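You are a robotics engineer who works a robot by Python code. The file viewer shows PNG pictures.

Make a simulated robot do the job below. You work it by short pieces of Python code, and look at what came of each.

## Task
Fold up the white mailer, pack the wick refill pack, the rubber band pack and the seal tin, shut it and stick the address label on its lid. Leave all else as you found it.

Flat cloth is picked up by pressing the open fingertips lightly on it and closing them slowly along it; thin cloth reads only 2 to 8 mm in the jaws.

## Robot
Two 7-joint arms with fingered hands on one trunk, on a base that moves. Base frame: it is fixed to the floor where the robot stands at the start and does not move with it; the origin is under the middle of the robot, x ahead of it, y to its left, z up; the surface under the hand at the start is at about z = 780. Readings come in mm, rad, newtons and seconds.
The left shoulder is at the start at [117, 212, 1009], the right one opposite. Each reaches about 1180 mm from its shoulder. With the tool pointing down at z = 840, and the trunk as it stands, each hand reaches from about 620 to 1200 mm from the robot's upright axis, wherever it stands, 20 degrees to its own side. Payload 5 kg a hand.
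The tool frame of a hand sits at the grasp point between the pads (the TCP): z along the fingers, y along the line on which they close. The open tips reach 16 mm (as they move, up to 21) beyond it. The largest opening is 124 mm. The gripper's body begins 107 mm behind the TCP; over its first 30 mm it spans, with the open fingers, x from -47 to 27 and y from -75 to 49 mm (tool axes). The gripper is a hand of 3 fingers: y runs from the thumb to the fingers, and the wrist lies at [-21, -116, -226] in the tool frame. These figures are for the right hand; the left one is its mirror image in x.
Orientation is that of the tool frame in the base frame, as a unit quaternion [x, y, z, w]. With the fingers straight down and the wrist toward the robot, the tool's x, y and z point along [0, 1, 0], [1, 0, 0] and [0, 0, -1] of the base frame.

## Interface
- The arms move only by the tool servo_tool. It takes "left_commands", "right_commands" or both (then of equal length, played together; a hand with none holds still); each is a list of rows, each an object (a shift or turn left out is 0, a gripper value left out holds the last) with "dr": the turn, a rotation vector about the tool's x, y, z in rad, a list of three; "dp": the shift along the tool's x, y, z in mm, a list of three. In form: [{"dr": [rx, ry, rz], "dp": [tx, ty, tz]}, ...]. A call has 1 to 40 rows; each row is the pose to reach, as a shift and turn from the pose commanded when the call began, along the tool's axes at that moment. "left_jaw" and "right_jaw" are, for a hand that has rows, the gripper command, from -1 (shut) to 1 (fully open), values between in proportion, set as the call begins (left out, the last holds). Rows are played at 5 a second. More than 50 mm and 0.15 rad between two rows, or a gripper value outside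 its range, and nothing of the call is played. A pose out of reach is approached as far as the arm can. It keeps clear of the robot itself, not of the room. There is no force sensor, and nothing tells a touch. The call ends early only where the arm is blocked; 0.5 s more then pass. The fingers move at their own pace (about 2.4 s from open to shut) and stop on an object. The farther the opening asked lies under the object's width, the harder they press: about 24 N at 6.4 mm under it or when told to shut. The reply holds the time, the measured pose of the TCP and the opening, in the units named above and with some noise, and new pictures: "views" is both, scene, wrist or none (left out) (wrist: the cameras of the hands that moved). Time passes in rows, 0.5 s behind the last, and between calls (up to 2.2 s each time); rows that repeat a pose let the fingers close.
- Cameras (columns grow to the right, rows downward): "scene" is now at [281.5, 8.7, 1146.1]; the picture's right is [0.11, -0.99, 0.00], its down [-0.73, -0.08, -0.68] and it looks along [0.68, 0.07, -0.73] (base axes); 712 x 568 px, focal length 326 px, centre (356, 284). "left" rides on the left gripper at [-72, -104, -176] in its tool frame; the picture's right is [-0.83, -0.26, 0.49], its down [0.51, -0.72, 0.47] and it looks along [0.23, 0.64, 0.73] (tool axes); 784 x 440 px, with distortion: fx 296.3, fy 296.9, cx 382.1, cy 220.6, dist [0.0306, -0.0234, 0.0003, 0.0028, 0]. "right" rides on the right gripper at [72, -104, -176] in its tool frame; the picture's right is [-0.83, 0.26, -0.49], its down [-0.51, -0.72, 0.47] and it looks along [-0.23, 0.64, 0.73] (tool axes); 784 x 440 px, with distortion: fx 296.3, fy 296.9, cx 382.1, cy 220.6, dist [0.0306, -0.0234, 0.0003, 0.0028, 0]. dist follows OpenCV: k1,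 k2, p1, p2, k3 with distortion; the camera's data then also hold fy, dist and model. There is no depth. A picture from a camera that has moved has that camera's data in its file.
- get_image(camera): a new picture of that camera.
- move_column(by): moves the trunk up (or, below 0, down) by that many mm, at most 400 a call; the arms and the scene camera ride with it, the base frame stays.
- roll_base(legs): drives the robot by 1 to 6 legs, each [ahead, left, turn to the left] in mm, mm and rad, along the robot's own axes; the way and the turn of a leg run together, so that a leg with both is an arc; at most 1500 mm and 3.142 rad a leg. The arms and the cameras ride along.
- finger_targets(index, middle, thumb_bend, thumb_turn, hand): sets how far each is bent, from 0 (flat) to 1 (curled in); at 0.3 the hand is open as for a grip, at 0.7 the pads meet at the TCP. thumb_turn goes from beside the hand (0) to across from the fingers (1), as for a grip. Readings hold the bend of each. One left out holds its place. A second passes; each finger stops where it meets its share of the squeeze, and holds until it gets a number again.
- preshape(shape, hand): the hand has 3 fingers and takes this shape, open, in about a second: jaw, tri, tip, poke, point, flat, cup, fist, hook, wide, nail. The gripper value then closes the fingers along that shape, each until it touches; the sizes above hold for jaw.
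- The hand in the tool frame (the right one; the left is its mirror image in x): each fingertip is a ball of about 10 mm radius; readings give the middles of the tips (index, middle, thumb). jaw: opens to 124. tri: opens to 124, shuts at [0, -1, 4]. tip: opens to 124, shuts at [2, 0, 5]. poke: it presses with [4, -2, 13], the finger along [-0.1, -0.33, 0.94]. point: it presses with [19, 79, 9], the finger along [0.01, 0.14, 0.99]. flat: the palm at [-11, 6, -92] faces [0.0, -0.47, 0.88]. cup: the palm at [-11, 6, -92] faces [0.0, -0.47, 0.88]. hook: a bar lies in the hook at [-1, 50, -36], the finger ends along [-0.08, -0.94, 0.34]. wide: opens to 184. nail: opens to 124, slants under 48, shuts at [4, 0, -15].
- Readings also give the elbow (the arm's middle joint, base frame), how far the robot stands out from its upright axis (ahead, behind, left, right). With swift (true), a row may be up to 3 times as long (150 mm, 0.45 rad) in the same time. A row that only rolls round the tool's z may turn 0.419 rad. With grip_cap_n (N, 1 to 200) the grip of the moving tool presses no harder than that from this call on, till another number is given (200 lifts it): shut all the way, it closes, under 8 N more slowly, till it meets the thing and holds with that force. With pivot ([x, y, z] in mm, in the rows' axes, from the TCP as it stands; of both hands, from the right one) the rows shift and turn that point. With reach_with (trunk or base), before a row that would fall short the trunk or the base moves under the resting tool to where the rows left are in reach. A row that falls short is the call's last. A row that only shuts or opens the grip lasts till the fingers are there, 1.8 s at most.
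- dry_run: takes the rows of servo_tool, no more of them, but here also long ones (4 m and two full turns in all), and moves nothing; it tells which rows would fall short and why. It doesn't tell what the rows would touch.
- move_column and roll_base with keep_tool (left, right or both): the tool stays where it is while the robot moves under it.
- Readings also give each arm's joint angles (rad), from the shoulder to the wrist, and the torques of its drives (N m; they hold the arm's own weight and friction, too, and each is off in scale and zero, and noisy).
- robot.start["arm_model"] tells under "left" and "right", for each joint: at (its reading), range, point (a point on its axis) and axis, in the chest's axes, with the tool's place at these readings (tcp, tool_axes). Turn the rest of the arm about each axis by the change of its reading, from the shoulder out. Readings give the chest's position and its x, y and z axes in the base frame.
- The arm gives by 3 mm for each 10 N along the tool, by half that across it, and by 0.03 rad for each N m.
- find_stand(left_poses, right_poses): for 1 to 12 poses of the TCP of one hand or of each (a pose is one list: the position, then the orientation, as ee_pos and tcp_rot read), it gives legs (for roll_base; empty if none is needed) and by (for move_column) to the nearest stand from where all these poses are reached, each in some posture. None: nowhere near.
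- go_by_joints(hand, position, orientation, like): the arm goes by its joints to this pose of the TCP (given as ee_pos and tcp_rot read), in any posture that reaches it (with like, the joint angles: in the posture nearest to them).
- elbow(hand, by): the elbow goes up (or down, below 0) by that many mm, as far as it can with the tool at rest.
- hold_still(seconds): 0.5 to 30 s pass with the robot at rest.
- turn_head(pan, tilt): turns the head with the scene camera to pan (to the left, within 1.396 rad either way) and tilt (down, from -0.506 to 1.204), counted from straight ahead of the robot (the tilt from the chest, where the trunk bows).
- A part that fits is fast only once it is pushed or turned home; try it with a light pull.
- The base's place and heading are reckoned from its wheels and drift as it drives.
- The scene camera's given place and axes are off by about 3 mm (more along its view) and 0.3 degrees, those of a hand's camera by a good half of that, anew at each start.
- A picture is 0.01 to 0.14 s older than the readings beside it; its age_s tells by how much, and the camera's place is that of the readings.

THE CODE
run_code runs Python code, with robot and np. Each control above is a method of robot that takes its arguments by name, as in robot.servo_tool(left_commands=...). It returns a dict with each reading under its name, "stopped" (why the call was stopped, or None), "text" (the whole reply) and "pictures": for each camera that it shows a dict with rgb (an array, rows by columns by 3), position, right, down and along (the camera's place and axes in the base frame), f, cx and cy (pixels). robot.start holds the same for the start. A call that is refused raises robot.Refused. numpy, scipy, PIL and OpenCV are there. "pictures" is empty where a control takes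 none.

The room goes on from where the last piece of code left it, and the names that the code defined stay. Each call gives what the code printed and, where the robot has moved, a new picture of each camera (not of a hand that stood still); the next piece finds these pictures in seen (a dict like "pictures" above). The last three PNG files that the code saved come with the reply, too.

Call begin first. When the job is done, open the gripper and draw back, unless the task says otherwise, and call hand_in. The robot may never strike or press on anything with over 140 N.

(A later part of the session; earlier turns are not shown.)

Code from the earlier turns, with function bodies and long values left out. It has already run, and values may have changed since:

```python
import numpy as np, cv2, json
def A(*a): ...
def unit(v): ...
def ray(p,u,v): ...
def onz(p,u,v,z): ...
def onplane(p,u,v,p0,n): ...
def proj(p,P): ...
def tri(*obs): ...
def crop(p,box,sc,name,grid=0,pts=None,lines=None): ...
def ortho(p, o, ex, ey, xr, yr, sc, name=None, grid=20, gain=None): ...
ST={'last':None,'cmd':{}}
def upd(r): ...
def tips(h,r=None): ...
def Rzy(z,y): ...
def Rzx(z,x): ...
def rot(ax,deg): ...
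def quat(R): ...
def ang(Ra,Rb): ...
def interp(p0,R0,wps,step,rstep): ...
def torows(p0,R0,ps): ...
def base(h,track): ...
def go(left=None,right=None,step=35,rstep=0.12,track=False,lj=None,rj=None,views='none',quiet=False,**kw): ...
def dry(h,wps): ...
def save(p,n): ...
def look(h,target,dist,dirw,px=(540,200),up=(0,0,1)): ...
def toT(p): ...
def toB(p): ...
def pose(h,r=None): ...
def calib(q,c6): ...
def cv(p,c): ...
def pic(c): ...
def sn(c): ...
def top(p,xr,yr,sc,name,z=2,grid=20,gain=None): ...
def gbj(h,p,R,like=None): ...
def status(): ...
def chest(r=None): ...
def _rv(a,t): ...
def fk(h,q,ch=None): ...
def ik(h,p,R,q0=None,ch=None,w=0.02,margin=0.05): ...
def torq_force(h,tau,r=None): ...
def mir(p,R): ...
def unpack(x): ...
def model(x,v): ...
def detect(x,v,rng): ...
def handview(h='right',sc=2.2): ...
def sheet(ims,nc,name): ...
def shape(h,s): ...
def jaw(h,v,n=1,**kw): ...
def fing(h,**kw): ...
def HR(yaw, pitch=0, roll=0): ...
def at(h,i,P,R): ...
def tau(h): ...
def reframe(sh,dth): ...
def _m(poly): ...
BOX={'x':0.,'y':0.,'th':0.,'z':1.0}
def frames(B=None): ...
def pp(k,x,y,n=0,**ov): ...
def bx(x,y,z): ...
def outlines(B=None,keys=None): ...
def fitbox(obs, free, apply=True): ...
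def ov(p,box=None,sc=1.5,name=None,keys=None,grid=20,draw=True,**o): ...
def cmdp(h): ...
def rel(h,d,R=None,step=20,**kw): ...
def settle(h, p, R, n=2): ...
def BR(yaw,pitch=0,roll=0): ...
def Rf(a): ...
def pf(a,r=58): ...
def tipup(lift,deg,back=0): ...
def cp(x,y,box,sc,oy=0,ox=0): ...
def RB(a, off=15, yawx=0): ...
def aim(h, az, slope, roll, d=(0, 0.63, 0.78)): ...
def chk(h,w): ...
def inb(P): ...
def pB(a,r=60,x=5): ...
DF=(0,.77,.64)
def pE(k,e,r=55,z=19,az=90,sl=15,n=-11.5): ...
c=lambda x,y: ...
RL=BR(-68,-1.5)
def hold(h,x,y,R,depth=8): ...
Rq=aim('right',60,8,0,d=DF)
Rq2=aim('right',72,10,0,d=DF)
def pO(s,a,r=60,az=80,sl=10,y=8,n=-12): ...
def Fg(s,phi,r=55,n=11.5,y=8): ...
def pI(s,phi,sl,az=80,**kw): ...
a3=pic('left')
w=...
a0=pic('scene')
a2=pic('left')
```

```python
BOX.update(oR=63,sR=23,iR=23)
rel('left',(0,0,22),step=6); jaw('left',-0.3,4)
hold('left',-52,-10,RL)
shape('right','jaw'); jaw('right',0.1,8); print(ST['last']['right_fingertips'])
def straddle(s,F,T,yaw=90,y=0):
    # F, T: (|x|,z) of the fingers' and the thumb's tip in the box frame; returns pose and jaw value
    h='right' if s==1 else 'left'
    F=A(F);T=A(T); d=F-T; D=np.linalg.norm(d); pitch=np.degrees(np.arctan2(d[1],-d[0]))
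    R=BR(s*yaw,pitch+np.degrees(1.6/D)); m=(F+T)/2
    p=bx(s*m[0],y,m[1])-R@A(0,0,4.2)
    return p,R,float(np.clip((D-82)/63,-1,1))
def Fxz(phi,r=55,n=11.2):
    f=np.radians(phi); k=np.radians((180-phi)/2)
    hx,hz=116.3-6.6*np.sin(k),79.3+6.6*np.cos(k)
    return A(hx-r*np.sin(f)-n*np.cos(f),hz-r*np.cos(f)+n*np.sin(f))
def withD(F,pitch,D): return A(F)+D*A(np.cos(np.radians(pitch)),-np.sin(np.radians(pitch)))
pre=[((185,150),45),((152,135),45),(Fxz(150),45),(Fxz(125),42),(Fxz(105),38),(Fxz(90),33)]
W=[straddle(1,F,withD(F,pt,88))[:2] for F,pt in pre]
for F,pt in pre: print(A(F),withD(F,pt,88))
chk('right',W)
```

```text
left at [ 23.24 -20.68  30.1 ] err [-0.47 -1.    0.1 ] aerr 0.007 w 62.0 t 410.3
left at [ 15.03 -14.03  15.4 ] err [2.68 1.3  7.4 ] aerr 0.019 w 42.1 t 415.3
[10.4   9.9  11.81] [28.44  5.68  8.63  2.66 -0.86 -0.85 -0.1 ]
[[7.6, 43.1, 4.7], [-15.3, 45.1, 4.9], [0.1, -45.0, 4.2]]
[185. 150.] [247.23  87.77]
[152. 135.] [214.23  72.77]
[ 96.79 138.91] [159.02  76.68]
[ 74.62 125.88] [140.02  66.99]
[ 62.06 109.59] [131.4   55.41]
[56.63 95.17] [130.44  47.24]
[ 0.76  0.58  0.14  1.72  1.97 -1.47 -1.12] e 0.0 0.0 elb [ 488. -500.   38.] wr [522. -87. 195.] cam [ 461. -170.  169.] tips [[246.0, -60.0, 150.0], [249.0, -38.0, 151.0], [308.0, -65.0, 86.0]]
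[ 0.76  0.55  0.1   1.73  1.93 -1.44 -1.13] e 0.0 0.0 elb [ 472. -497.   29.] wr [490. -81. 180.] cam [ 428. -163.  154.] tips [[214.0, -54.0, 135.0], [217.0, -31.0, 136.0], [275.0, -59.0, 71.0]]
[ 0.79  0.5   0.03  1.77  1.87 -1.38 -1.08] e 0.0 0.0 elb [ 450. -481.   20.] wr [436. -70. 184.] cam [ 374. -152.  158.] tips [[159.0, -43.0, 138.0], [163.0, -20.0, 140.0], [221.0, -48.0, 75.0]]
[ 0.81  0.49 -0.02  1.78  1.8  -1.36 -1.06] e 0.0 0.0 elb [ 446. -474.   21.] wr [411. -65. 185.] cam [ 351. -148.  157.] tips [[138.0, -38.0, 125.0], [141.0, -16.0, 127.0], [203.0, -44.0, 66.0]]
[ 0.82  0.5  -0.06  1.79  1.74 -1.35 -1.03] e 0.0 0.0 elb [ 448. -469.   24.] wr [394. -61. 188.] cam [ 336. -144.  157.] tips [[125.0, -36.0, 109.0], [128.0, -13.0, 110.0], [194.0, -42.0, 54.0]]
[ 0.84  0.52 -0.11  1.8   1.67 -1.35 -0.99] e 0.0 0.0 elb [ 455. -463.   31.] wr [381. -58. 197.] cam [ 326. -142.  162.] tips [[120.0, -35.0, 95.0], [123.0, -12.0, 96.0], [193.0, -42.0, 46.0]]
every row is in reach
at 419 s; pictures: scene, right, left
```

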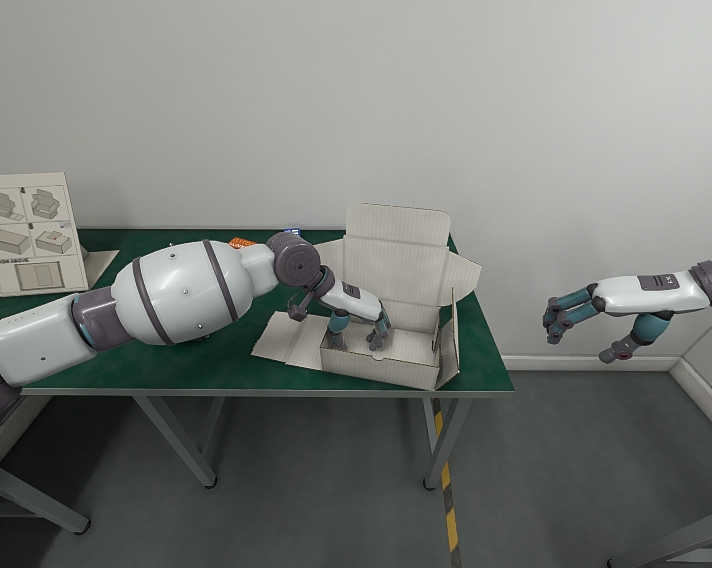

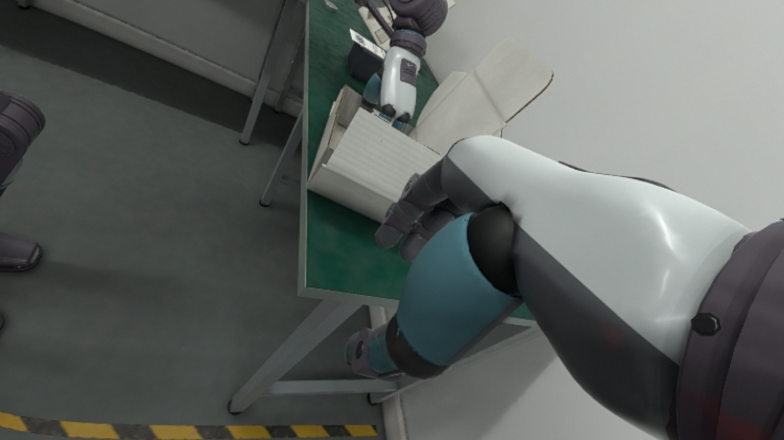

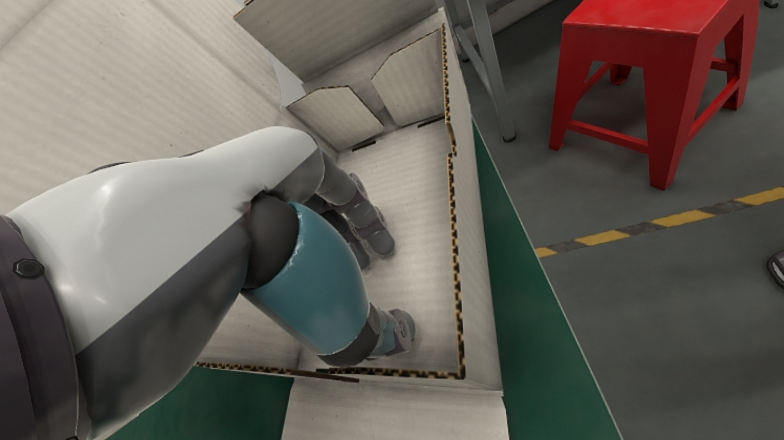

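```python
r=upd(robot.elbow(hand='right',by=170)); status()
go(right=W[:1],step=20); settle('right',*W[0])
go(right=W[1:],step=7,track=True)
print(inb(tips('right')))
def both(o,phi,s='R'):
    k=(180-phi)/2; d={'o'+s:o,'s'+s:k,'i'+s:k}
    a0=pic('scene'); a2=pic('left'); a3=pic('right')
    if s=='R': sheet([ov(a2,(230,0,530,220),2.2,**d),ov(a3,(200,60,560,440),1.5,**d),ov(a0,(340,260,500,400),4,**d),ov(a2,(230,0,530,220),2.2,draw=False)],2,'a.png')
    else: sheet([ov(a3,(250,0,550,220),2.2,**d),ov(a2,(220,60,580,440),1.5,**d),ov(a0,(260,260,420,400),4,**d),ov(a3,(250,0,550,220),2.2,draw=False)],2,'a.png')
    return a0,a2,a3
_=both(90,90)
```

```text
left [ 11.19 -12.75  16.1 ] jaw [0.56, 0.56, 0.56, 1.0] q [1.646, 0.656, -1.335, 1.747, 1.464, -0.99, -0.41] elbow [-466.5  -261.93  246.5 ]
  tips [[43.2, -16.5, 10.8], [39.8, 8.8, 11.2], [-21.3, -18.7, 12.4]]
right [ 394.31 -110.11  132.7 ] jaw [0.48, 0.48, 0.47, 1.0] q [0.721, 1.354, -0.218, 1.923, 2.023, -1.068, -0.955] elbow [ 685.45 -566.63  311.8 ]
  tips [[350.0, -100.8, 136.0], [357.9, -79.2, 136.7], [434.5, -126.2, 119.8]]
right at [279.17 -59.08 122.7 ] err [-0.87  0.5   0.9 ] aerr 0.004 w 69.4 t 422.8
right at [160.07 -34.56  76.  ] err [0.81 0.46 1.32] aerr 0.012 w 69.5 t 428.7
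[[ 57.02  -7.32  96.76]
 [ 56.26  16.47  98.18]
 [131.22   0.76  46.97]]
at 429 s; pictures: scene, right, a.png
```

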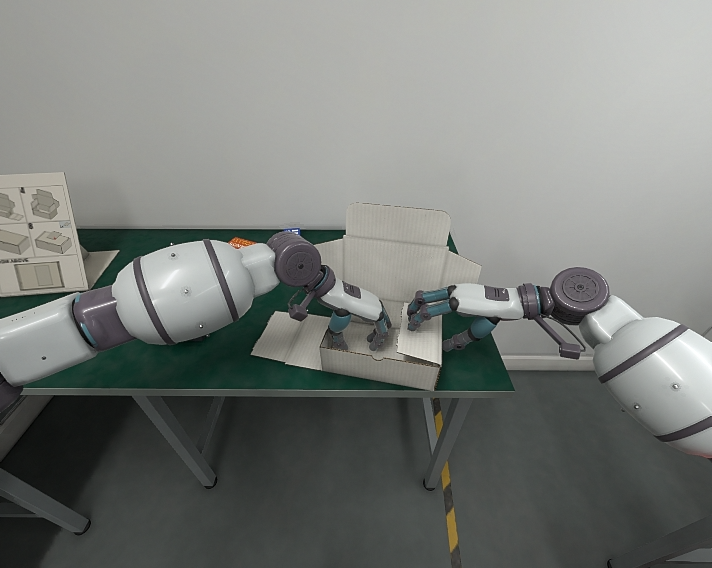

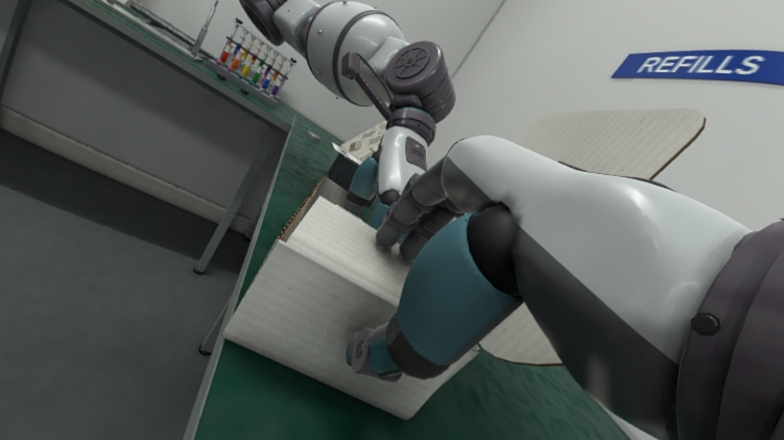

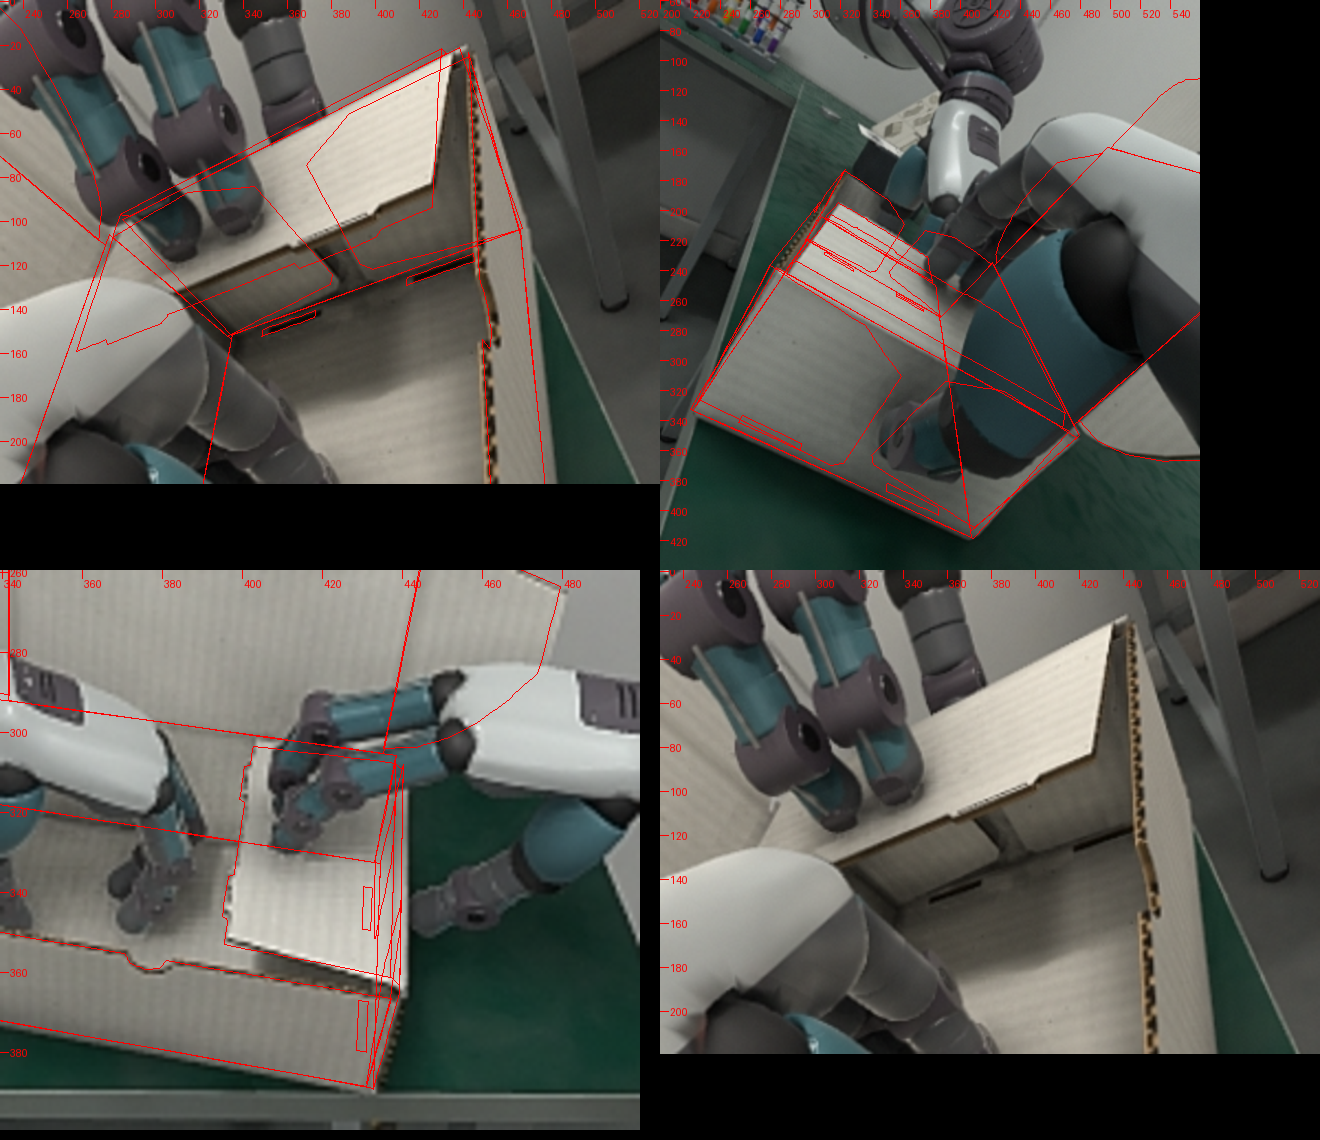

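```python
def rollstep(s,phi,tx=128.5,yaw=90,y=0):
    h='right' if s==1 else 'left'
    r_=np.interp(phi,[0,30,60],[49,52,55]); tz=np.interp(phi,[0,30,60,90],[31,35,42,46])
    p,R,j=straddle(s,Fxz(phi,r_),(tx,tz),yaw,y)
    go(**{h:[(p,R)],h[0]+'j':j},step=5,rstep=0.05,track=True,quiet=True)
    print(phi,round(j,2),inb(tips(h)).round(1).tolist(),tau(h)[4:])
for phi in(75,62,50,40): rollstep(1,phi)
_=both(90,40)
```

```text
75 -0.0 [[54.1, -9.6, 82.8], [55.4, 15.1, 81.7], [130.4, -0.9, 44.1]] [1.48 0.91 0.32]
62 -0.1 [[57.7, -9.9, 65.9], [58.3, 14.4, 67.7], [125.5, -1.4, 43.5]] [1.61 0.84 0.52]
50 -0.21 [[62.7, -11.7, 56.8], [62.7, 13.5, 57.6], [126.2, -2.9, 40.9]] [1.16 0.9  0.4 ]
40 -0.32 [[67.8, -9.6, 51.5], [67.4, 15.8, 51.4], [127.1, 0.3, 38.9]] [1.13 0.97 0.39]
at 434 s; pictures: scene, right, a.png
```

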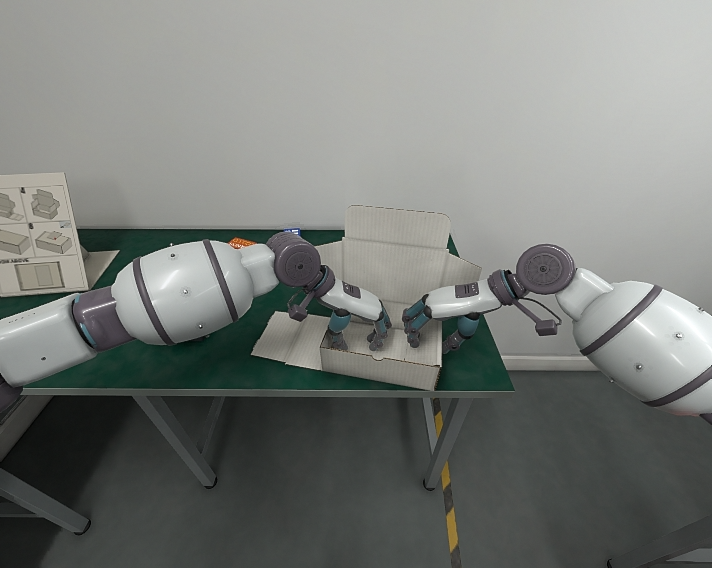

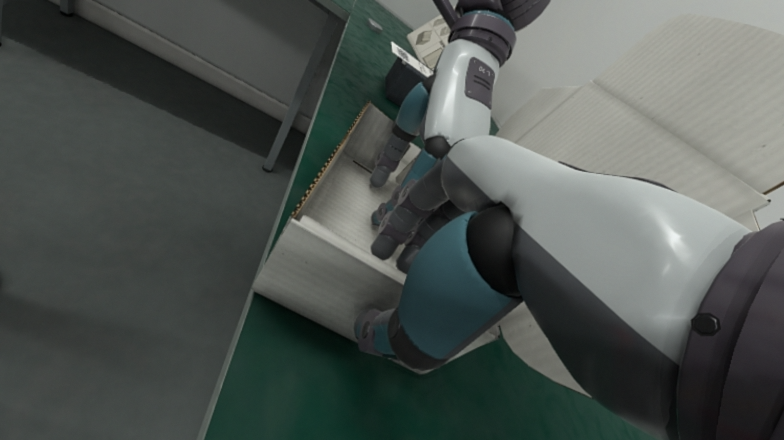

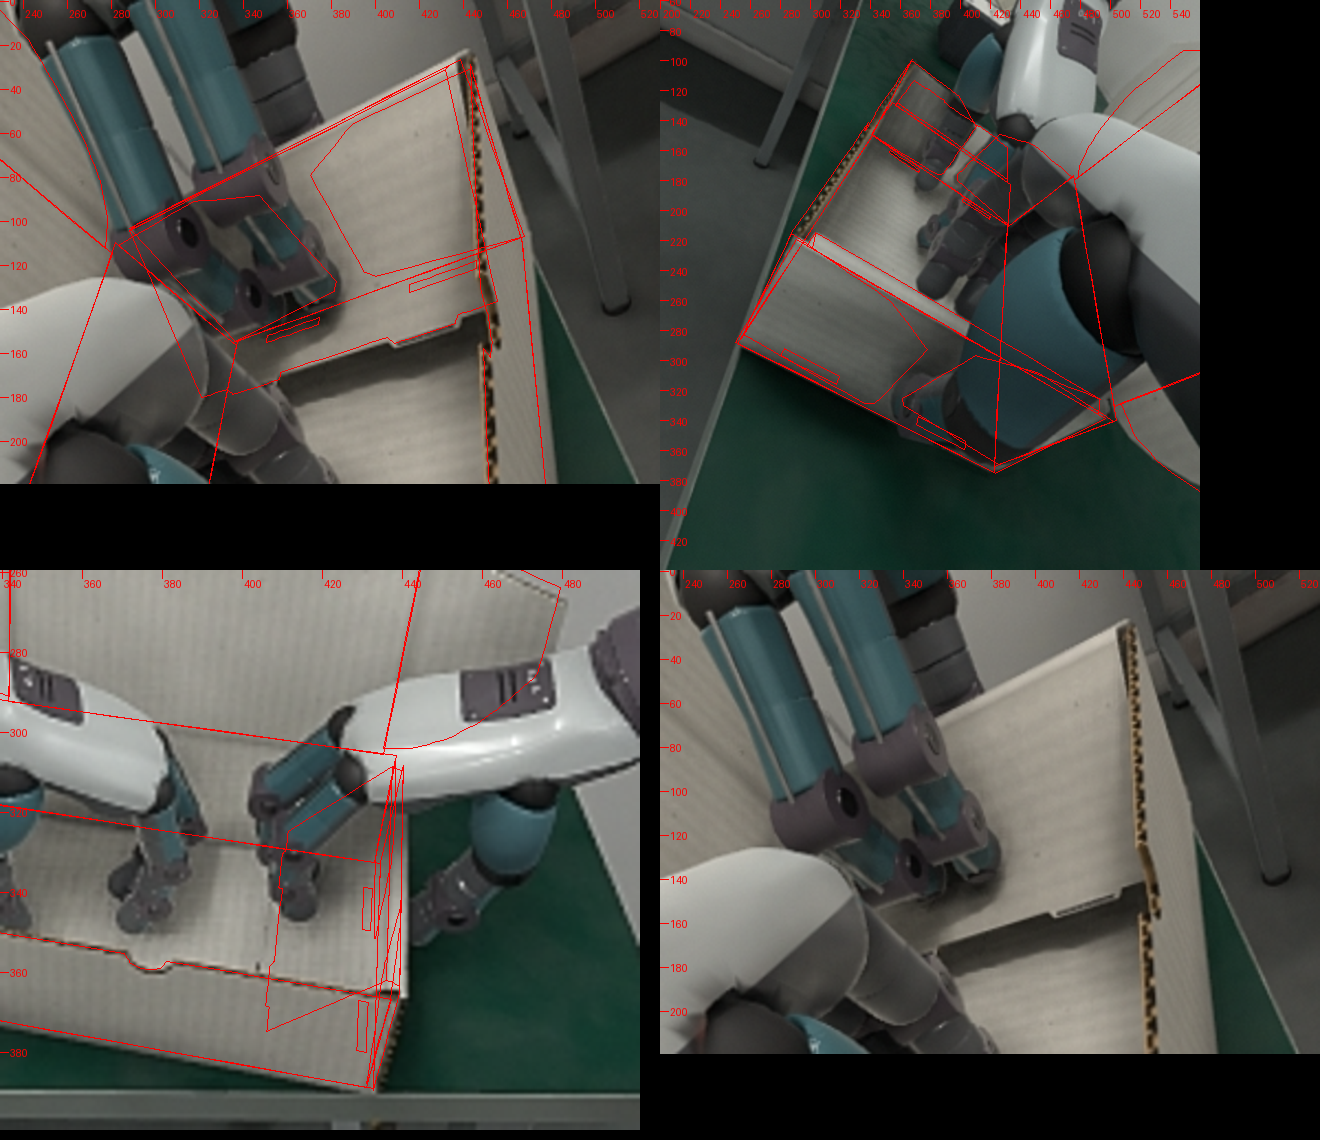

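```python
for phi in(30,20,11): rollstep(1,phi)
_=both(90,11)
```

```text
30 -0.43 [[74.7, -10.9, 44.4], [73.8, 13.7, 44.4], [127.2, -1.1, 36.7]] [1.46 1.04 0.3 ]
20 -0.56 [[88.6, -8.2, 38.7], [86.5, 14.9, 39.6], [124.9, -0.2, 37.9]] [1.45 1.92 0.26]
11 -0.68 [[89.4, -9.2, 36.2], [89.0, 13.8, 36.1], [126.2, -1.2, 34.8]] [1.05 0.87 0.2 ]
at 436 s; pictures: scene, right, a.png
```

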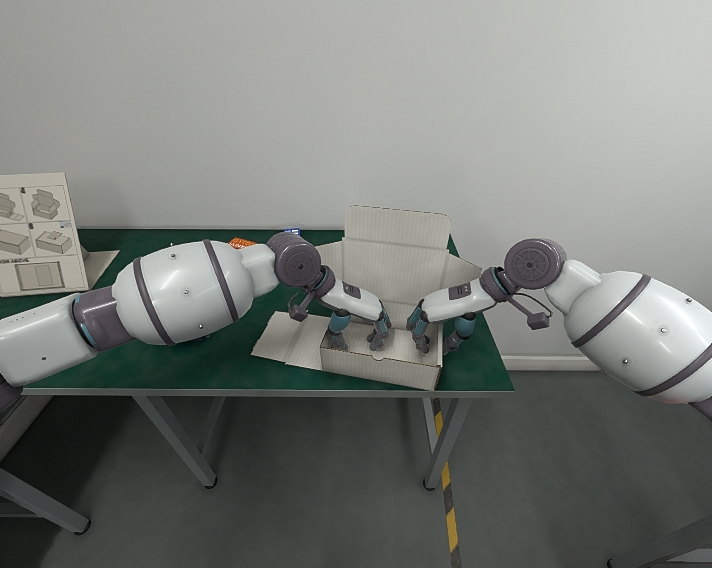

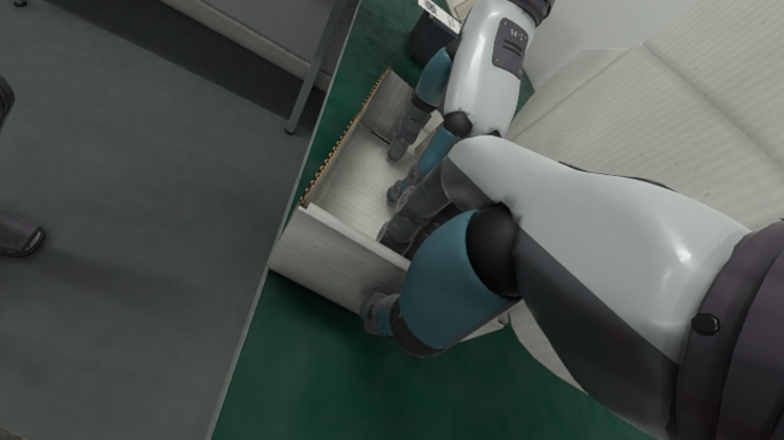

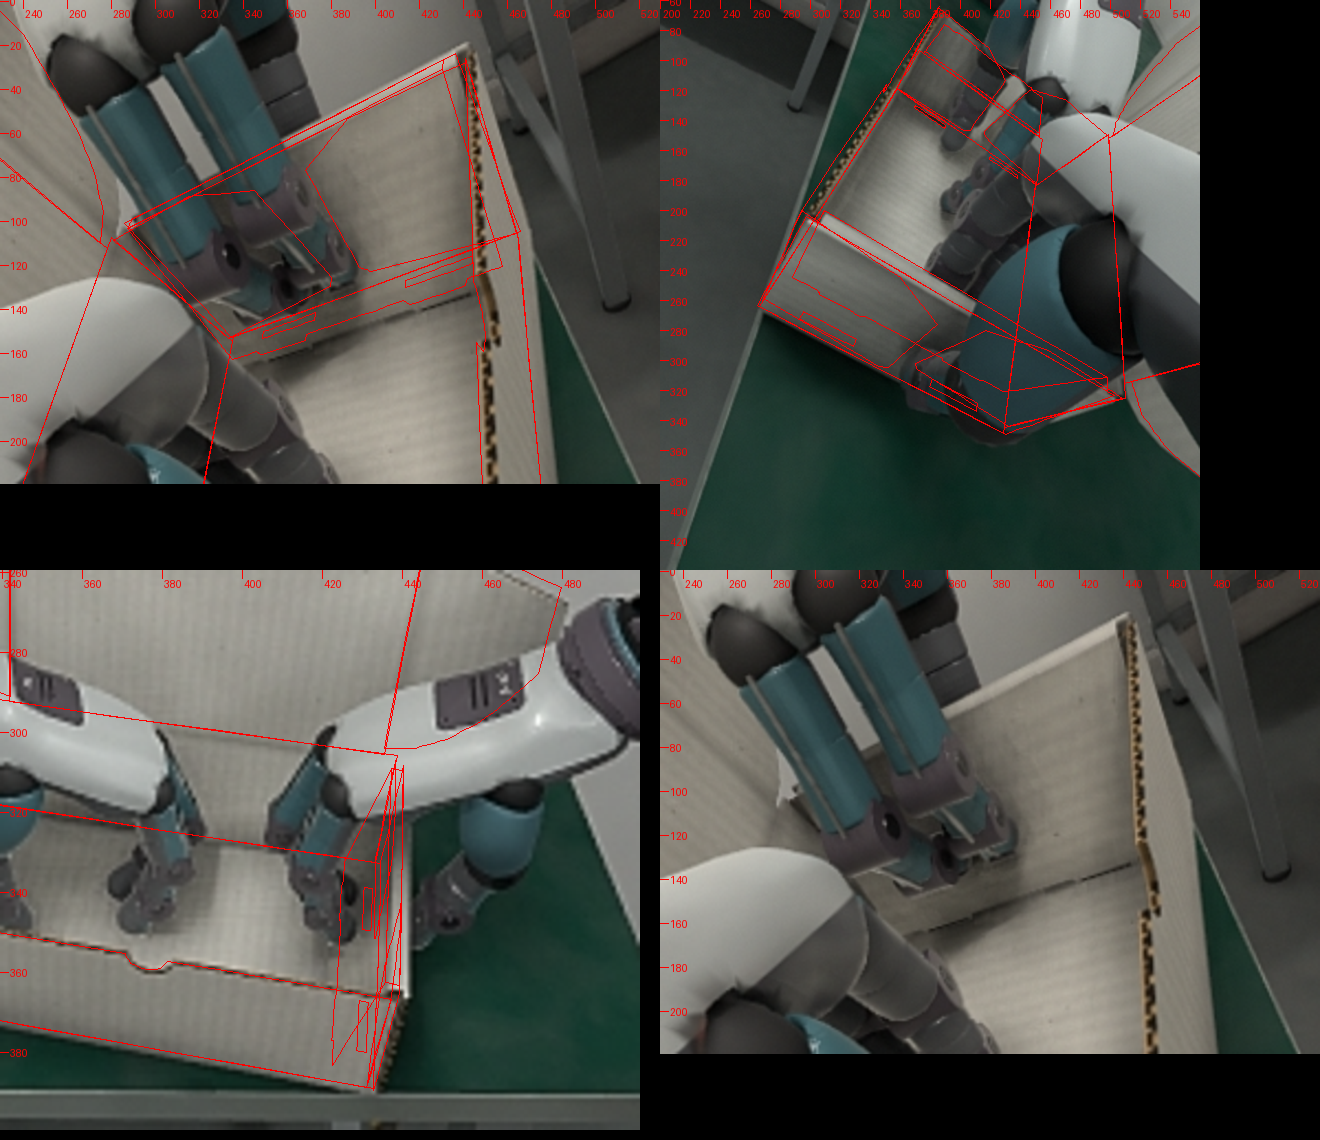

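```python
for phi in(4,-2): rollstep(1,phi,tx=127)
a=pic('left')
r=jaw('right',-1,5,grip_cap_n=15); print(inb(tips('right')),r['right_gripper_width'])
_=both(90,0)
ov(a,(300,80,480,180),5,'b.png',draw=False)
```

```text
4 -0.79 [[90.6, -9.5, 36.3], [90.2, 14.5, 36.9], [126.4, -0.8, 35.3]] [0.4  0.12 0.29]
-2 -0.88 [[90.6, -8.2, 37.0], [88.2, 16.1, 37.1], [125.2, 1.5, 36.9]] [-0.43 -1.2   0.07]
[[ 89.69  -8.08  36.5 ]
 [ 89.78  15.62  36.38]
 [125.12  -0.17  36.99]] 21.4
at 439 s; pictures: scene, right, a.png, b.png
```

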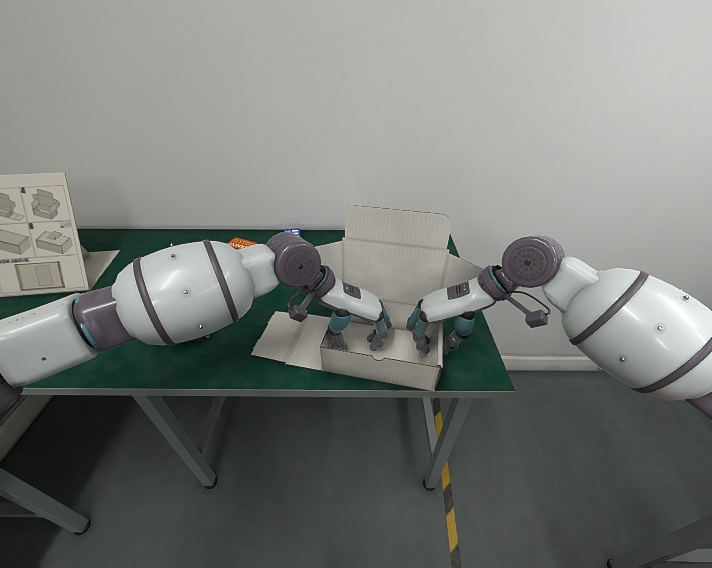

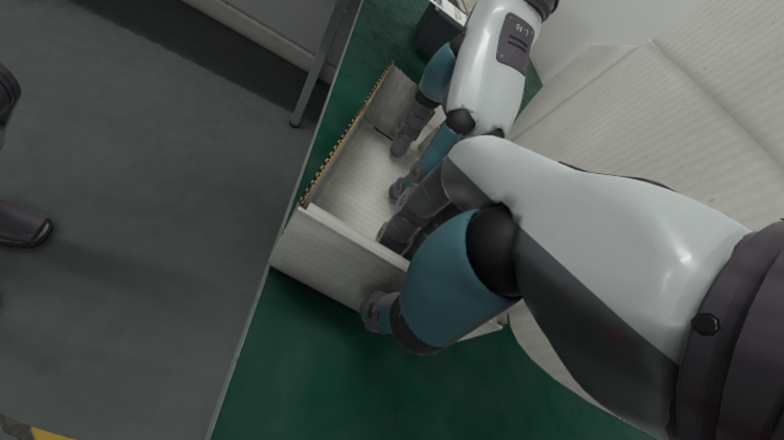

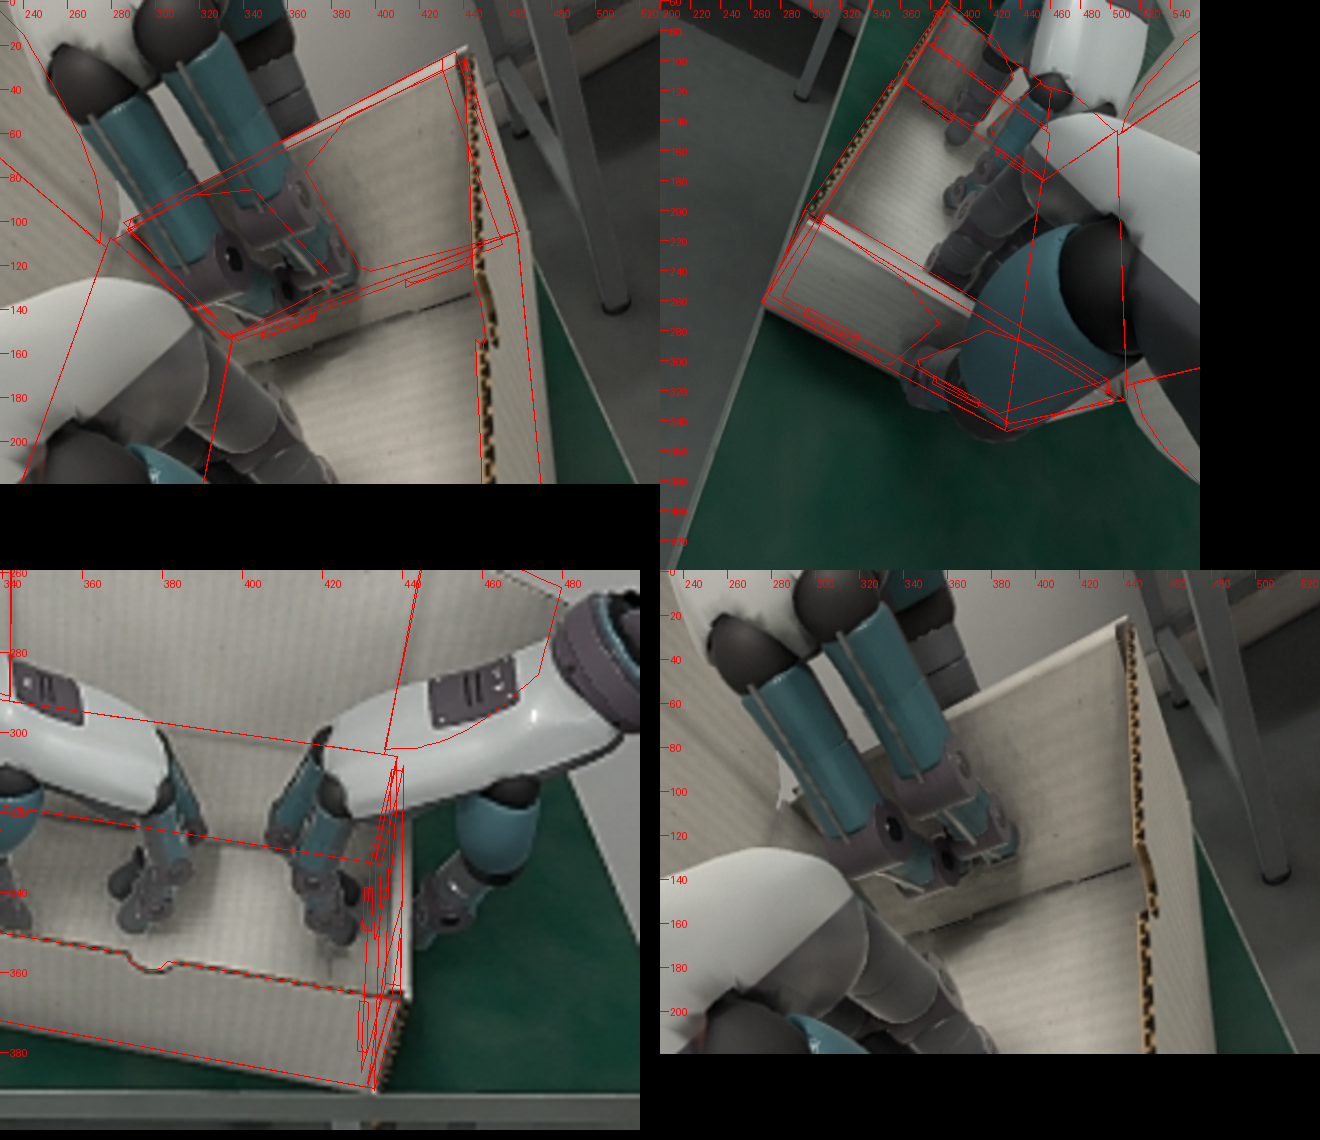

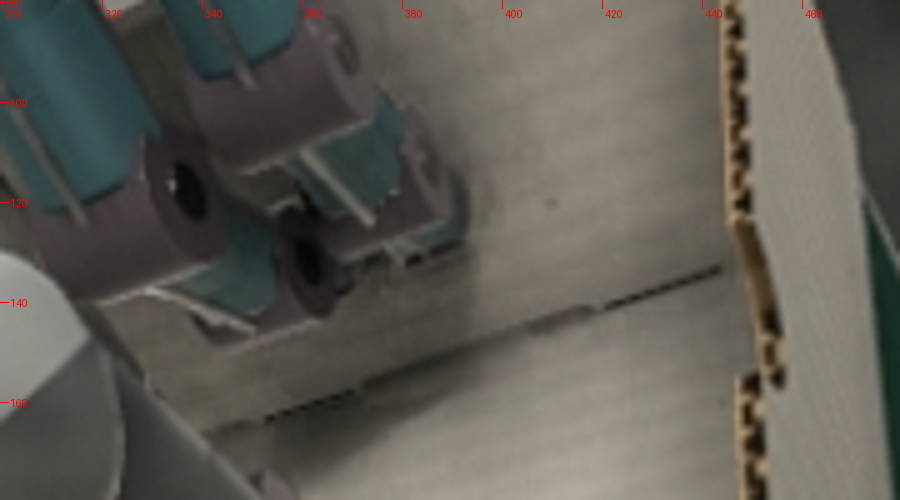

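```python
p,R,j=straddle(1,(82,34),(129,34)); go(right=[(p,R)],rj=j,step=2,track=True,grip_cap_n=200)
p,R,j=straddle(1,(79,17),(129,17)); go(right=[(p,R)],rj=j,step=5,track=True); print(inb(tips('right')))
a=pic('left')
ims=[ov(a,(300,80,480,180),3.6,draw=False)]
for fx in (86,92,98):
    p,R,j=straddle(1,(fx,17),(127,17)); go(right=[(p,R),(p,R)],rj=j,step=3,track=True,quiet=True); print(fx,inb(tips('right')).round(1).tolist(),tau('right')[4:])
    ims.append(ov(pic('left'),(300,80,480,180),3.6,draw=False))
sheet(ims,2,'a.png')
```

```text
right at [168.29 -38.52  37.7 ] err [-0.53 -1.56 -0.5 ] aerr 0.004 w 28.3 t 440.4
right at [166.5  -36.97  22.6 ] err [-0.84 -0.31  1.4 ] aerr 0.007 w 28.7 t 441.7
[[ 80.41  -9.47  18.75]
 [ 81.03  14.83  19.51]
 [125.01  -1.55  18.06]]
86 [[89.5, -7.7, 20.5], [88.2, 14.8, 20.6], [124.8, 0.1, 19.7]] [1.97 2.27 0.36]
92 [[91.4, -7.5, 19.2], [92.6, 15.7, 19.1], [125.9, -0.1, 19.3]] [1.71 1.69 0.39]
98 [[98.5, -9.9, 17.8], [96.8, 13.4, 18.3], [125.1, -1.8, 17.0]] [2.43 1.59 0.39]
at 445 s; pictures: scene, right, a.png
```

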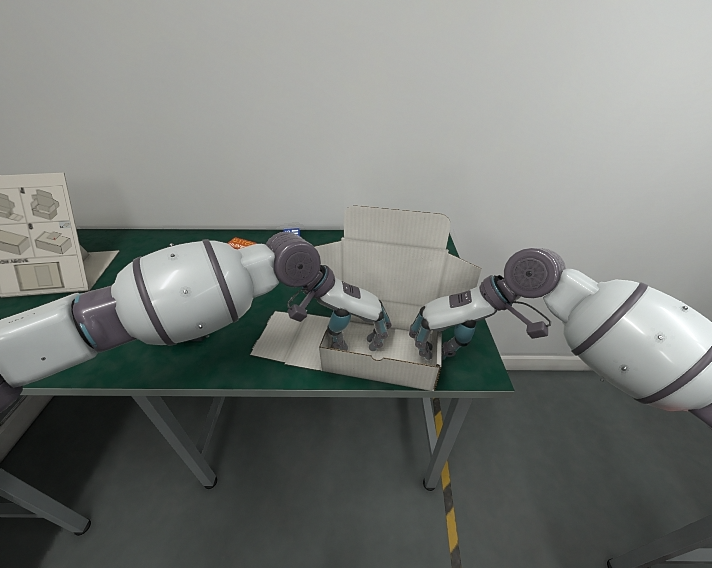

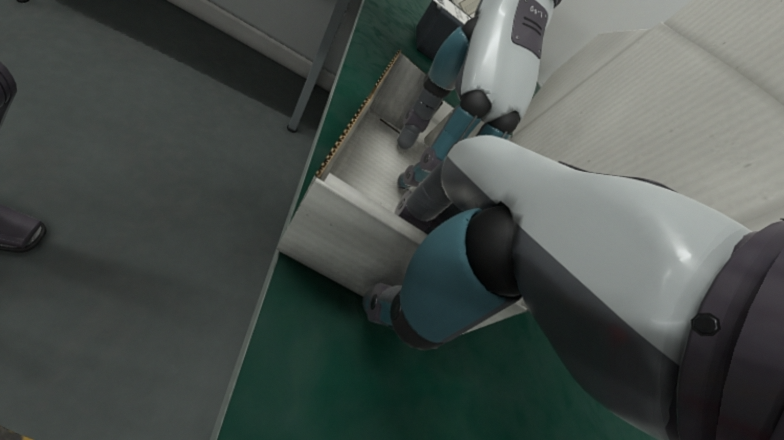

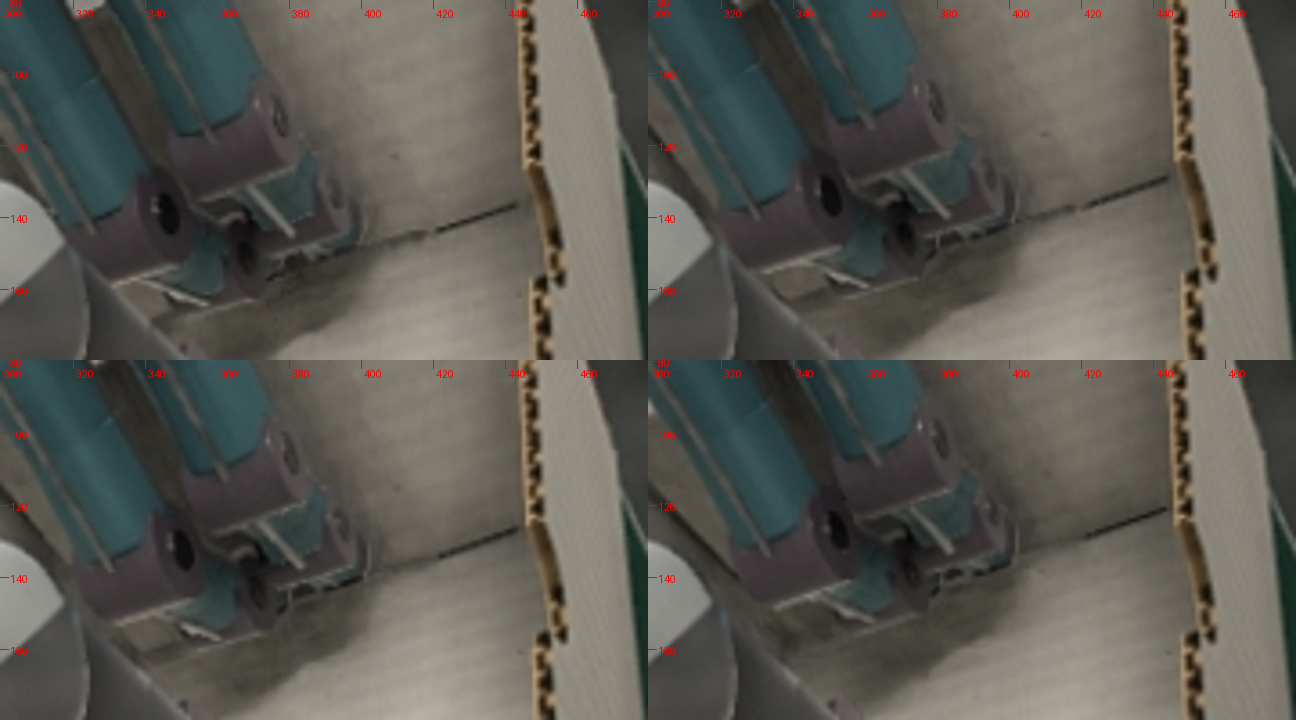

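```python
p,R,j=straddle(1,(102,17),(127,17)); go(right=[(p,R),(p,R)],rj=-1,step=3,track=True); r=jaw('right',-1,4); print(inb(tips('right')).round(1).tolist(),r['right_gripper_width'])
ims=[ov(pic('left'),(300,80,480,180),3.6,draw=False)]
r=jaw('right',-0.7,4); print(inb(tips('right')).round(1).tolist(),r['right_gripper_width'])
ims.append(ov(pic('left'),(300,80,480,180),3.6,draw=False))
r=jaw('right',-0.3,4); print(inb(tips('right')).round(1).tolist(),r['right_gripper_width'])
ims.append(ov(pic('left'),(300,80,480,180),3.6,draw=False))
ims.append(ov(pic('left'),(300,80,480,180),3.6,oR=90,sR=90,iR=90,keys=['base','iR']))
sheet(ims,2,'a.png')
```

```text
right at [176.4  -39.73  19.  ] err [-1.36 -0.95 -2.19] aerr 0.006 w 13.8 t 446.1
[[100.5, -9.5, 16.7], [99.7, 13.8, 16.7], [124.8, -2.3, 17.3]] 13.6
[[98.6, -8.5, 19.0], [96.5, 15.5, 20.0], [126.3, -1.2, 18.8]] 18.1
[[81.0, -8.9, 18.9], [81.1, 15.0, 20.3], [145.1, -1.4, 15.4]] 43.6
at 451 s; pictures: scene, right, a.png
```

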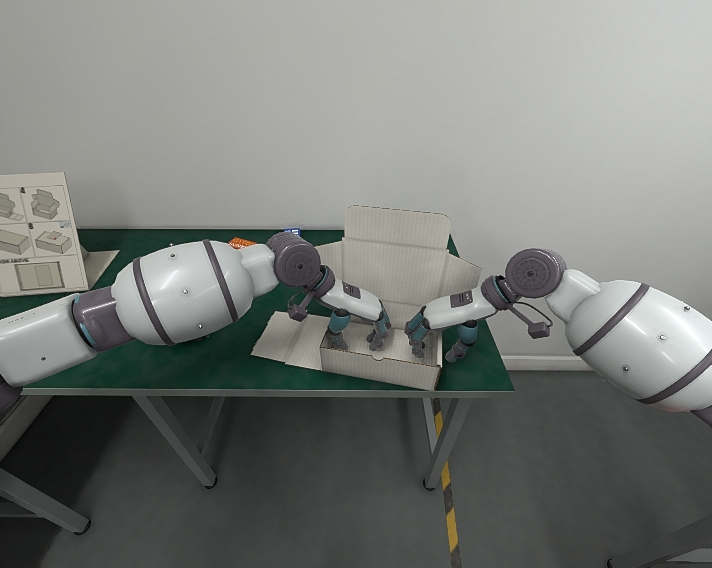

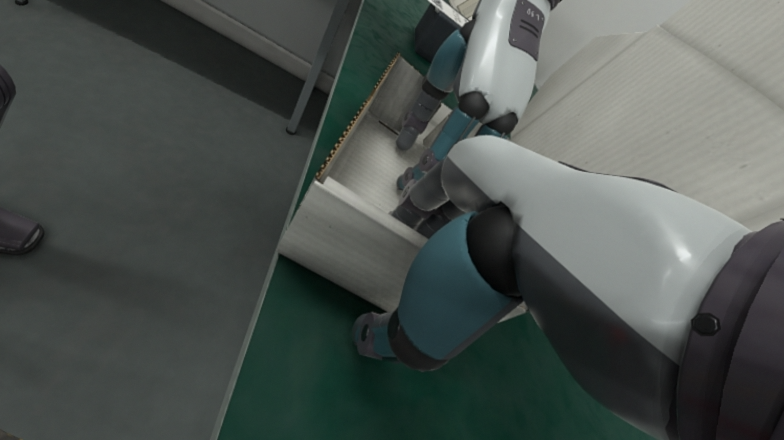

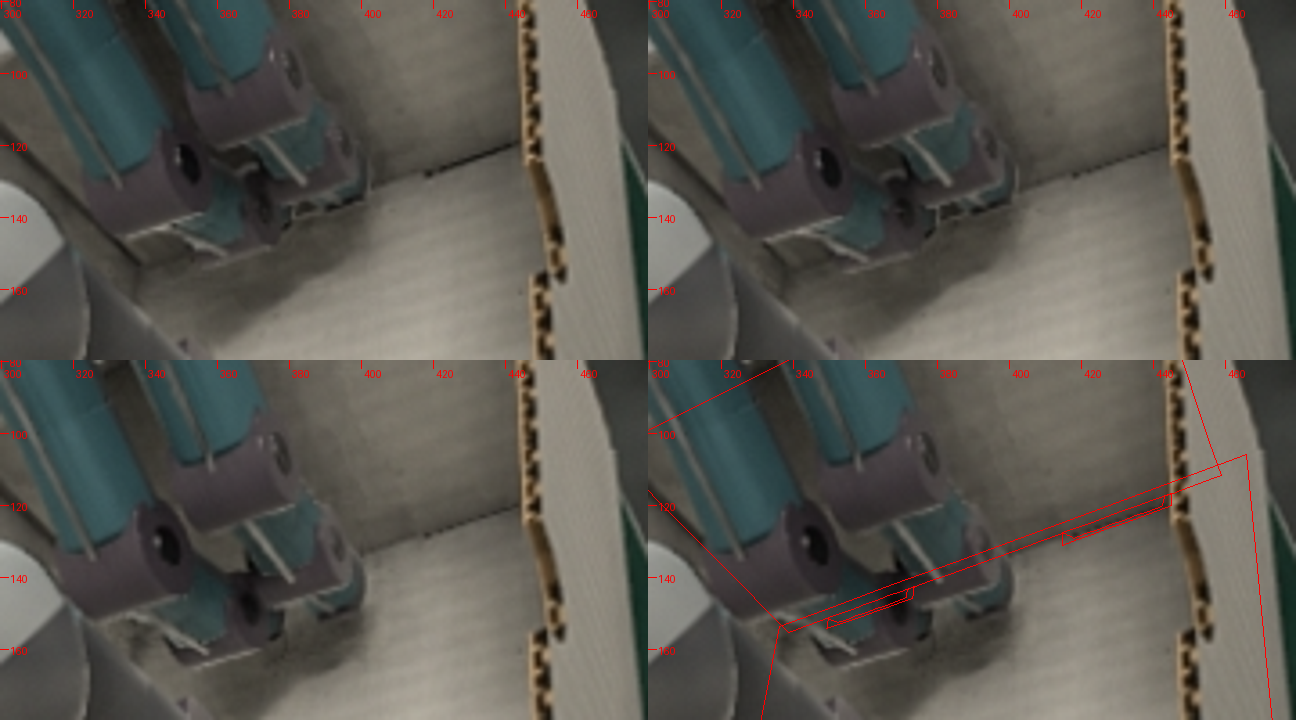

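```python
BOX.update(oR=90,sR=90,iR=90,eFR=90,eBR=90,B=87,F=88)
rel('left',(0,0,14),step=5); rel('left',(0,-10,130),step=25)
a0=pic('left')
go(left=[(A(-260,-100,200),HR(-60,10))],step=35)
shape('left','flat')
Rg=BR(90,0); pg=bx(113,0,42)
go(right=[(pg,Rg)],step=8); settle('right',pg,Rg)
jaw('right',-1,6,grip_cap_n=15); print(ST['last']['right_gripper_width'],inb(tips('right')))
B0=dict(BOX); BOX.update(x=105,y=-8,th=17)
w=[(bx(113,0,43),BR(90,0))]; print(dry('right',w).split('\n')[0])
go(right=w,step=8,rstep=0.04,track=True)
a1=pic('scene'); a2=pic('right')
sheet([ov(a0,sc=1.3,**B0),ov(a1,(240,190,560,420),3.2)],1,'a.png')
```

```text
left at [ 11.57 -14.53  20.4 ] err [-0.78  0.8  -1.6 ] aerr 0.006 w 44.4 t 451.9
left at [ 12.27 -22.85 151.4 ] err [-0.08  2.48 -0.6 ] aerr 0.006 w 43.9 t 453.6
left at [-258.95 -101.31  197.9 ] err [ 1.05 -1.31 -2.1 ] aerr 0.003 w 43.6 t 455.9
right at [175.06 -40.15  43.5 ] err [-0.97 -1.72  1.5 ] aerr 0.003 w 43.6 t 458.4
6.5 [[102.5   -9.03  37.4 ]
 [103.15  15.46  36.87]
 [126.98  -1.57  38.25]]
every row is in reach
right at [212.97  25.1   42.9 ] err [-0.09  0.07 -0.1 ] aerr 0.011 w 4.7 t 465.5
at 466 s; pictures: scene, right, left, a.png
```

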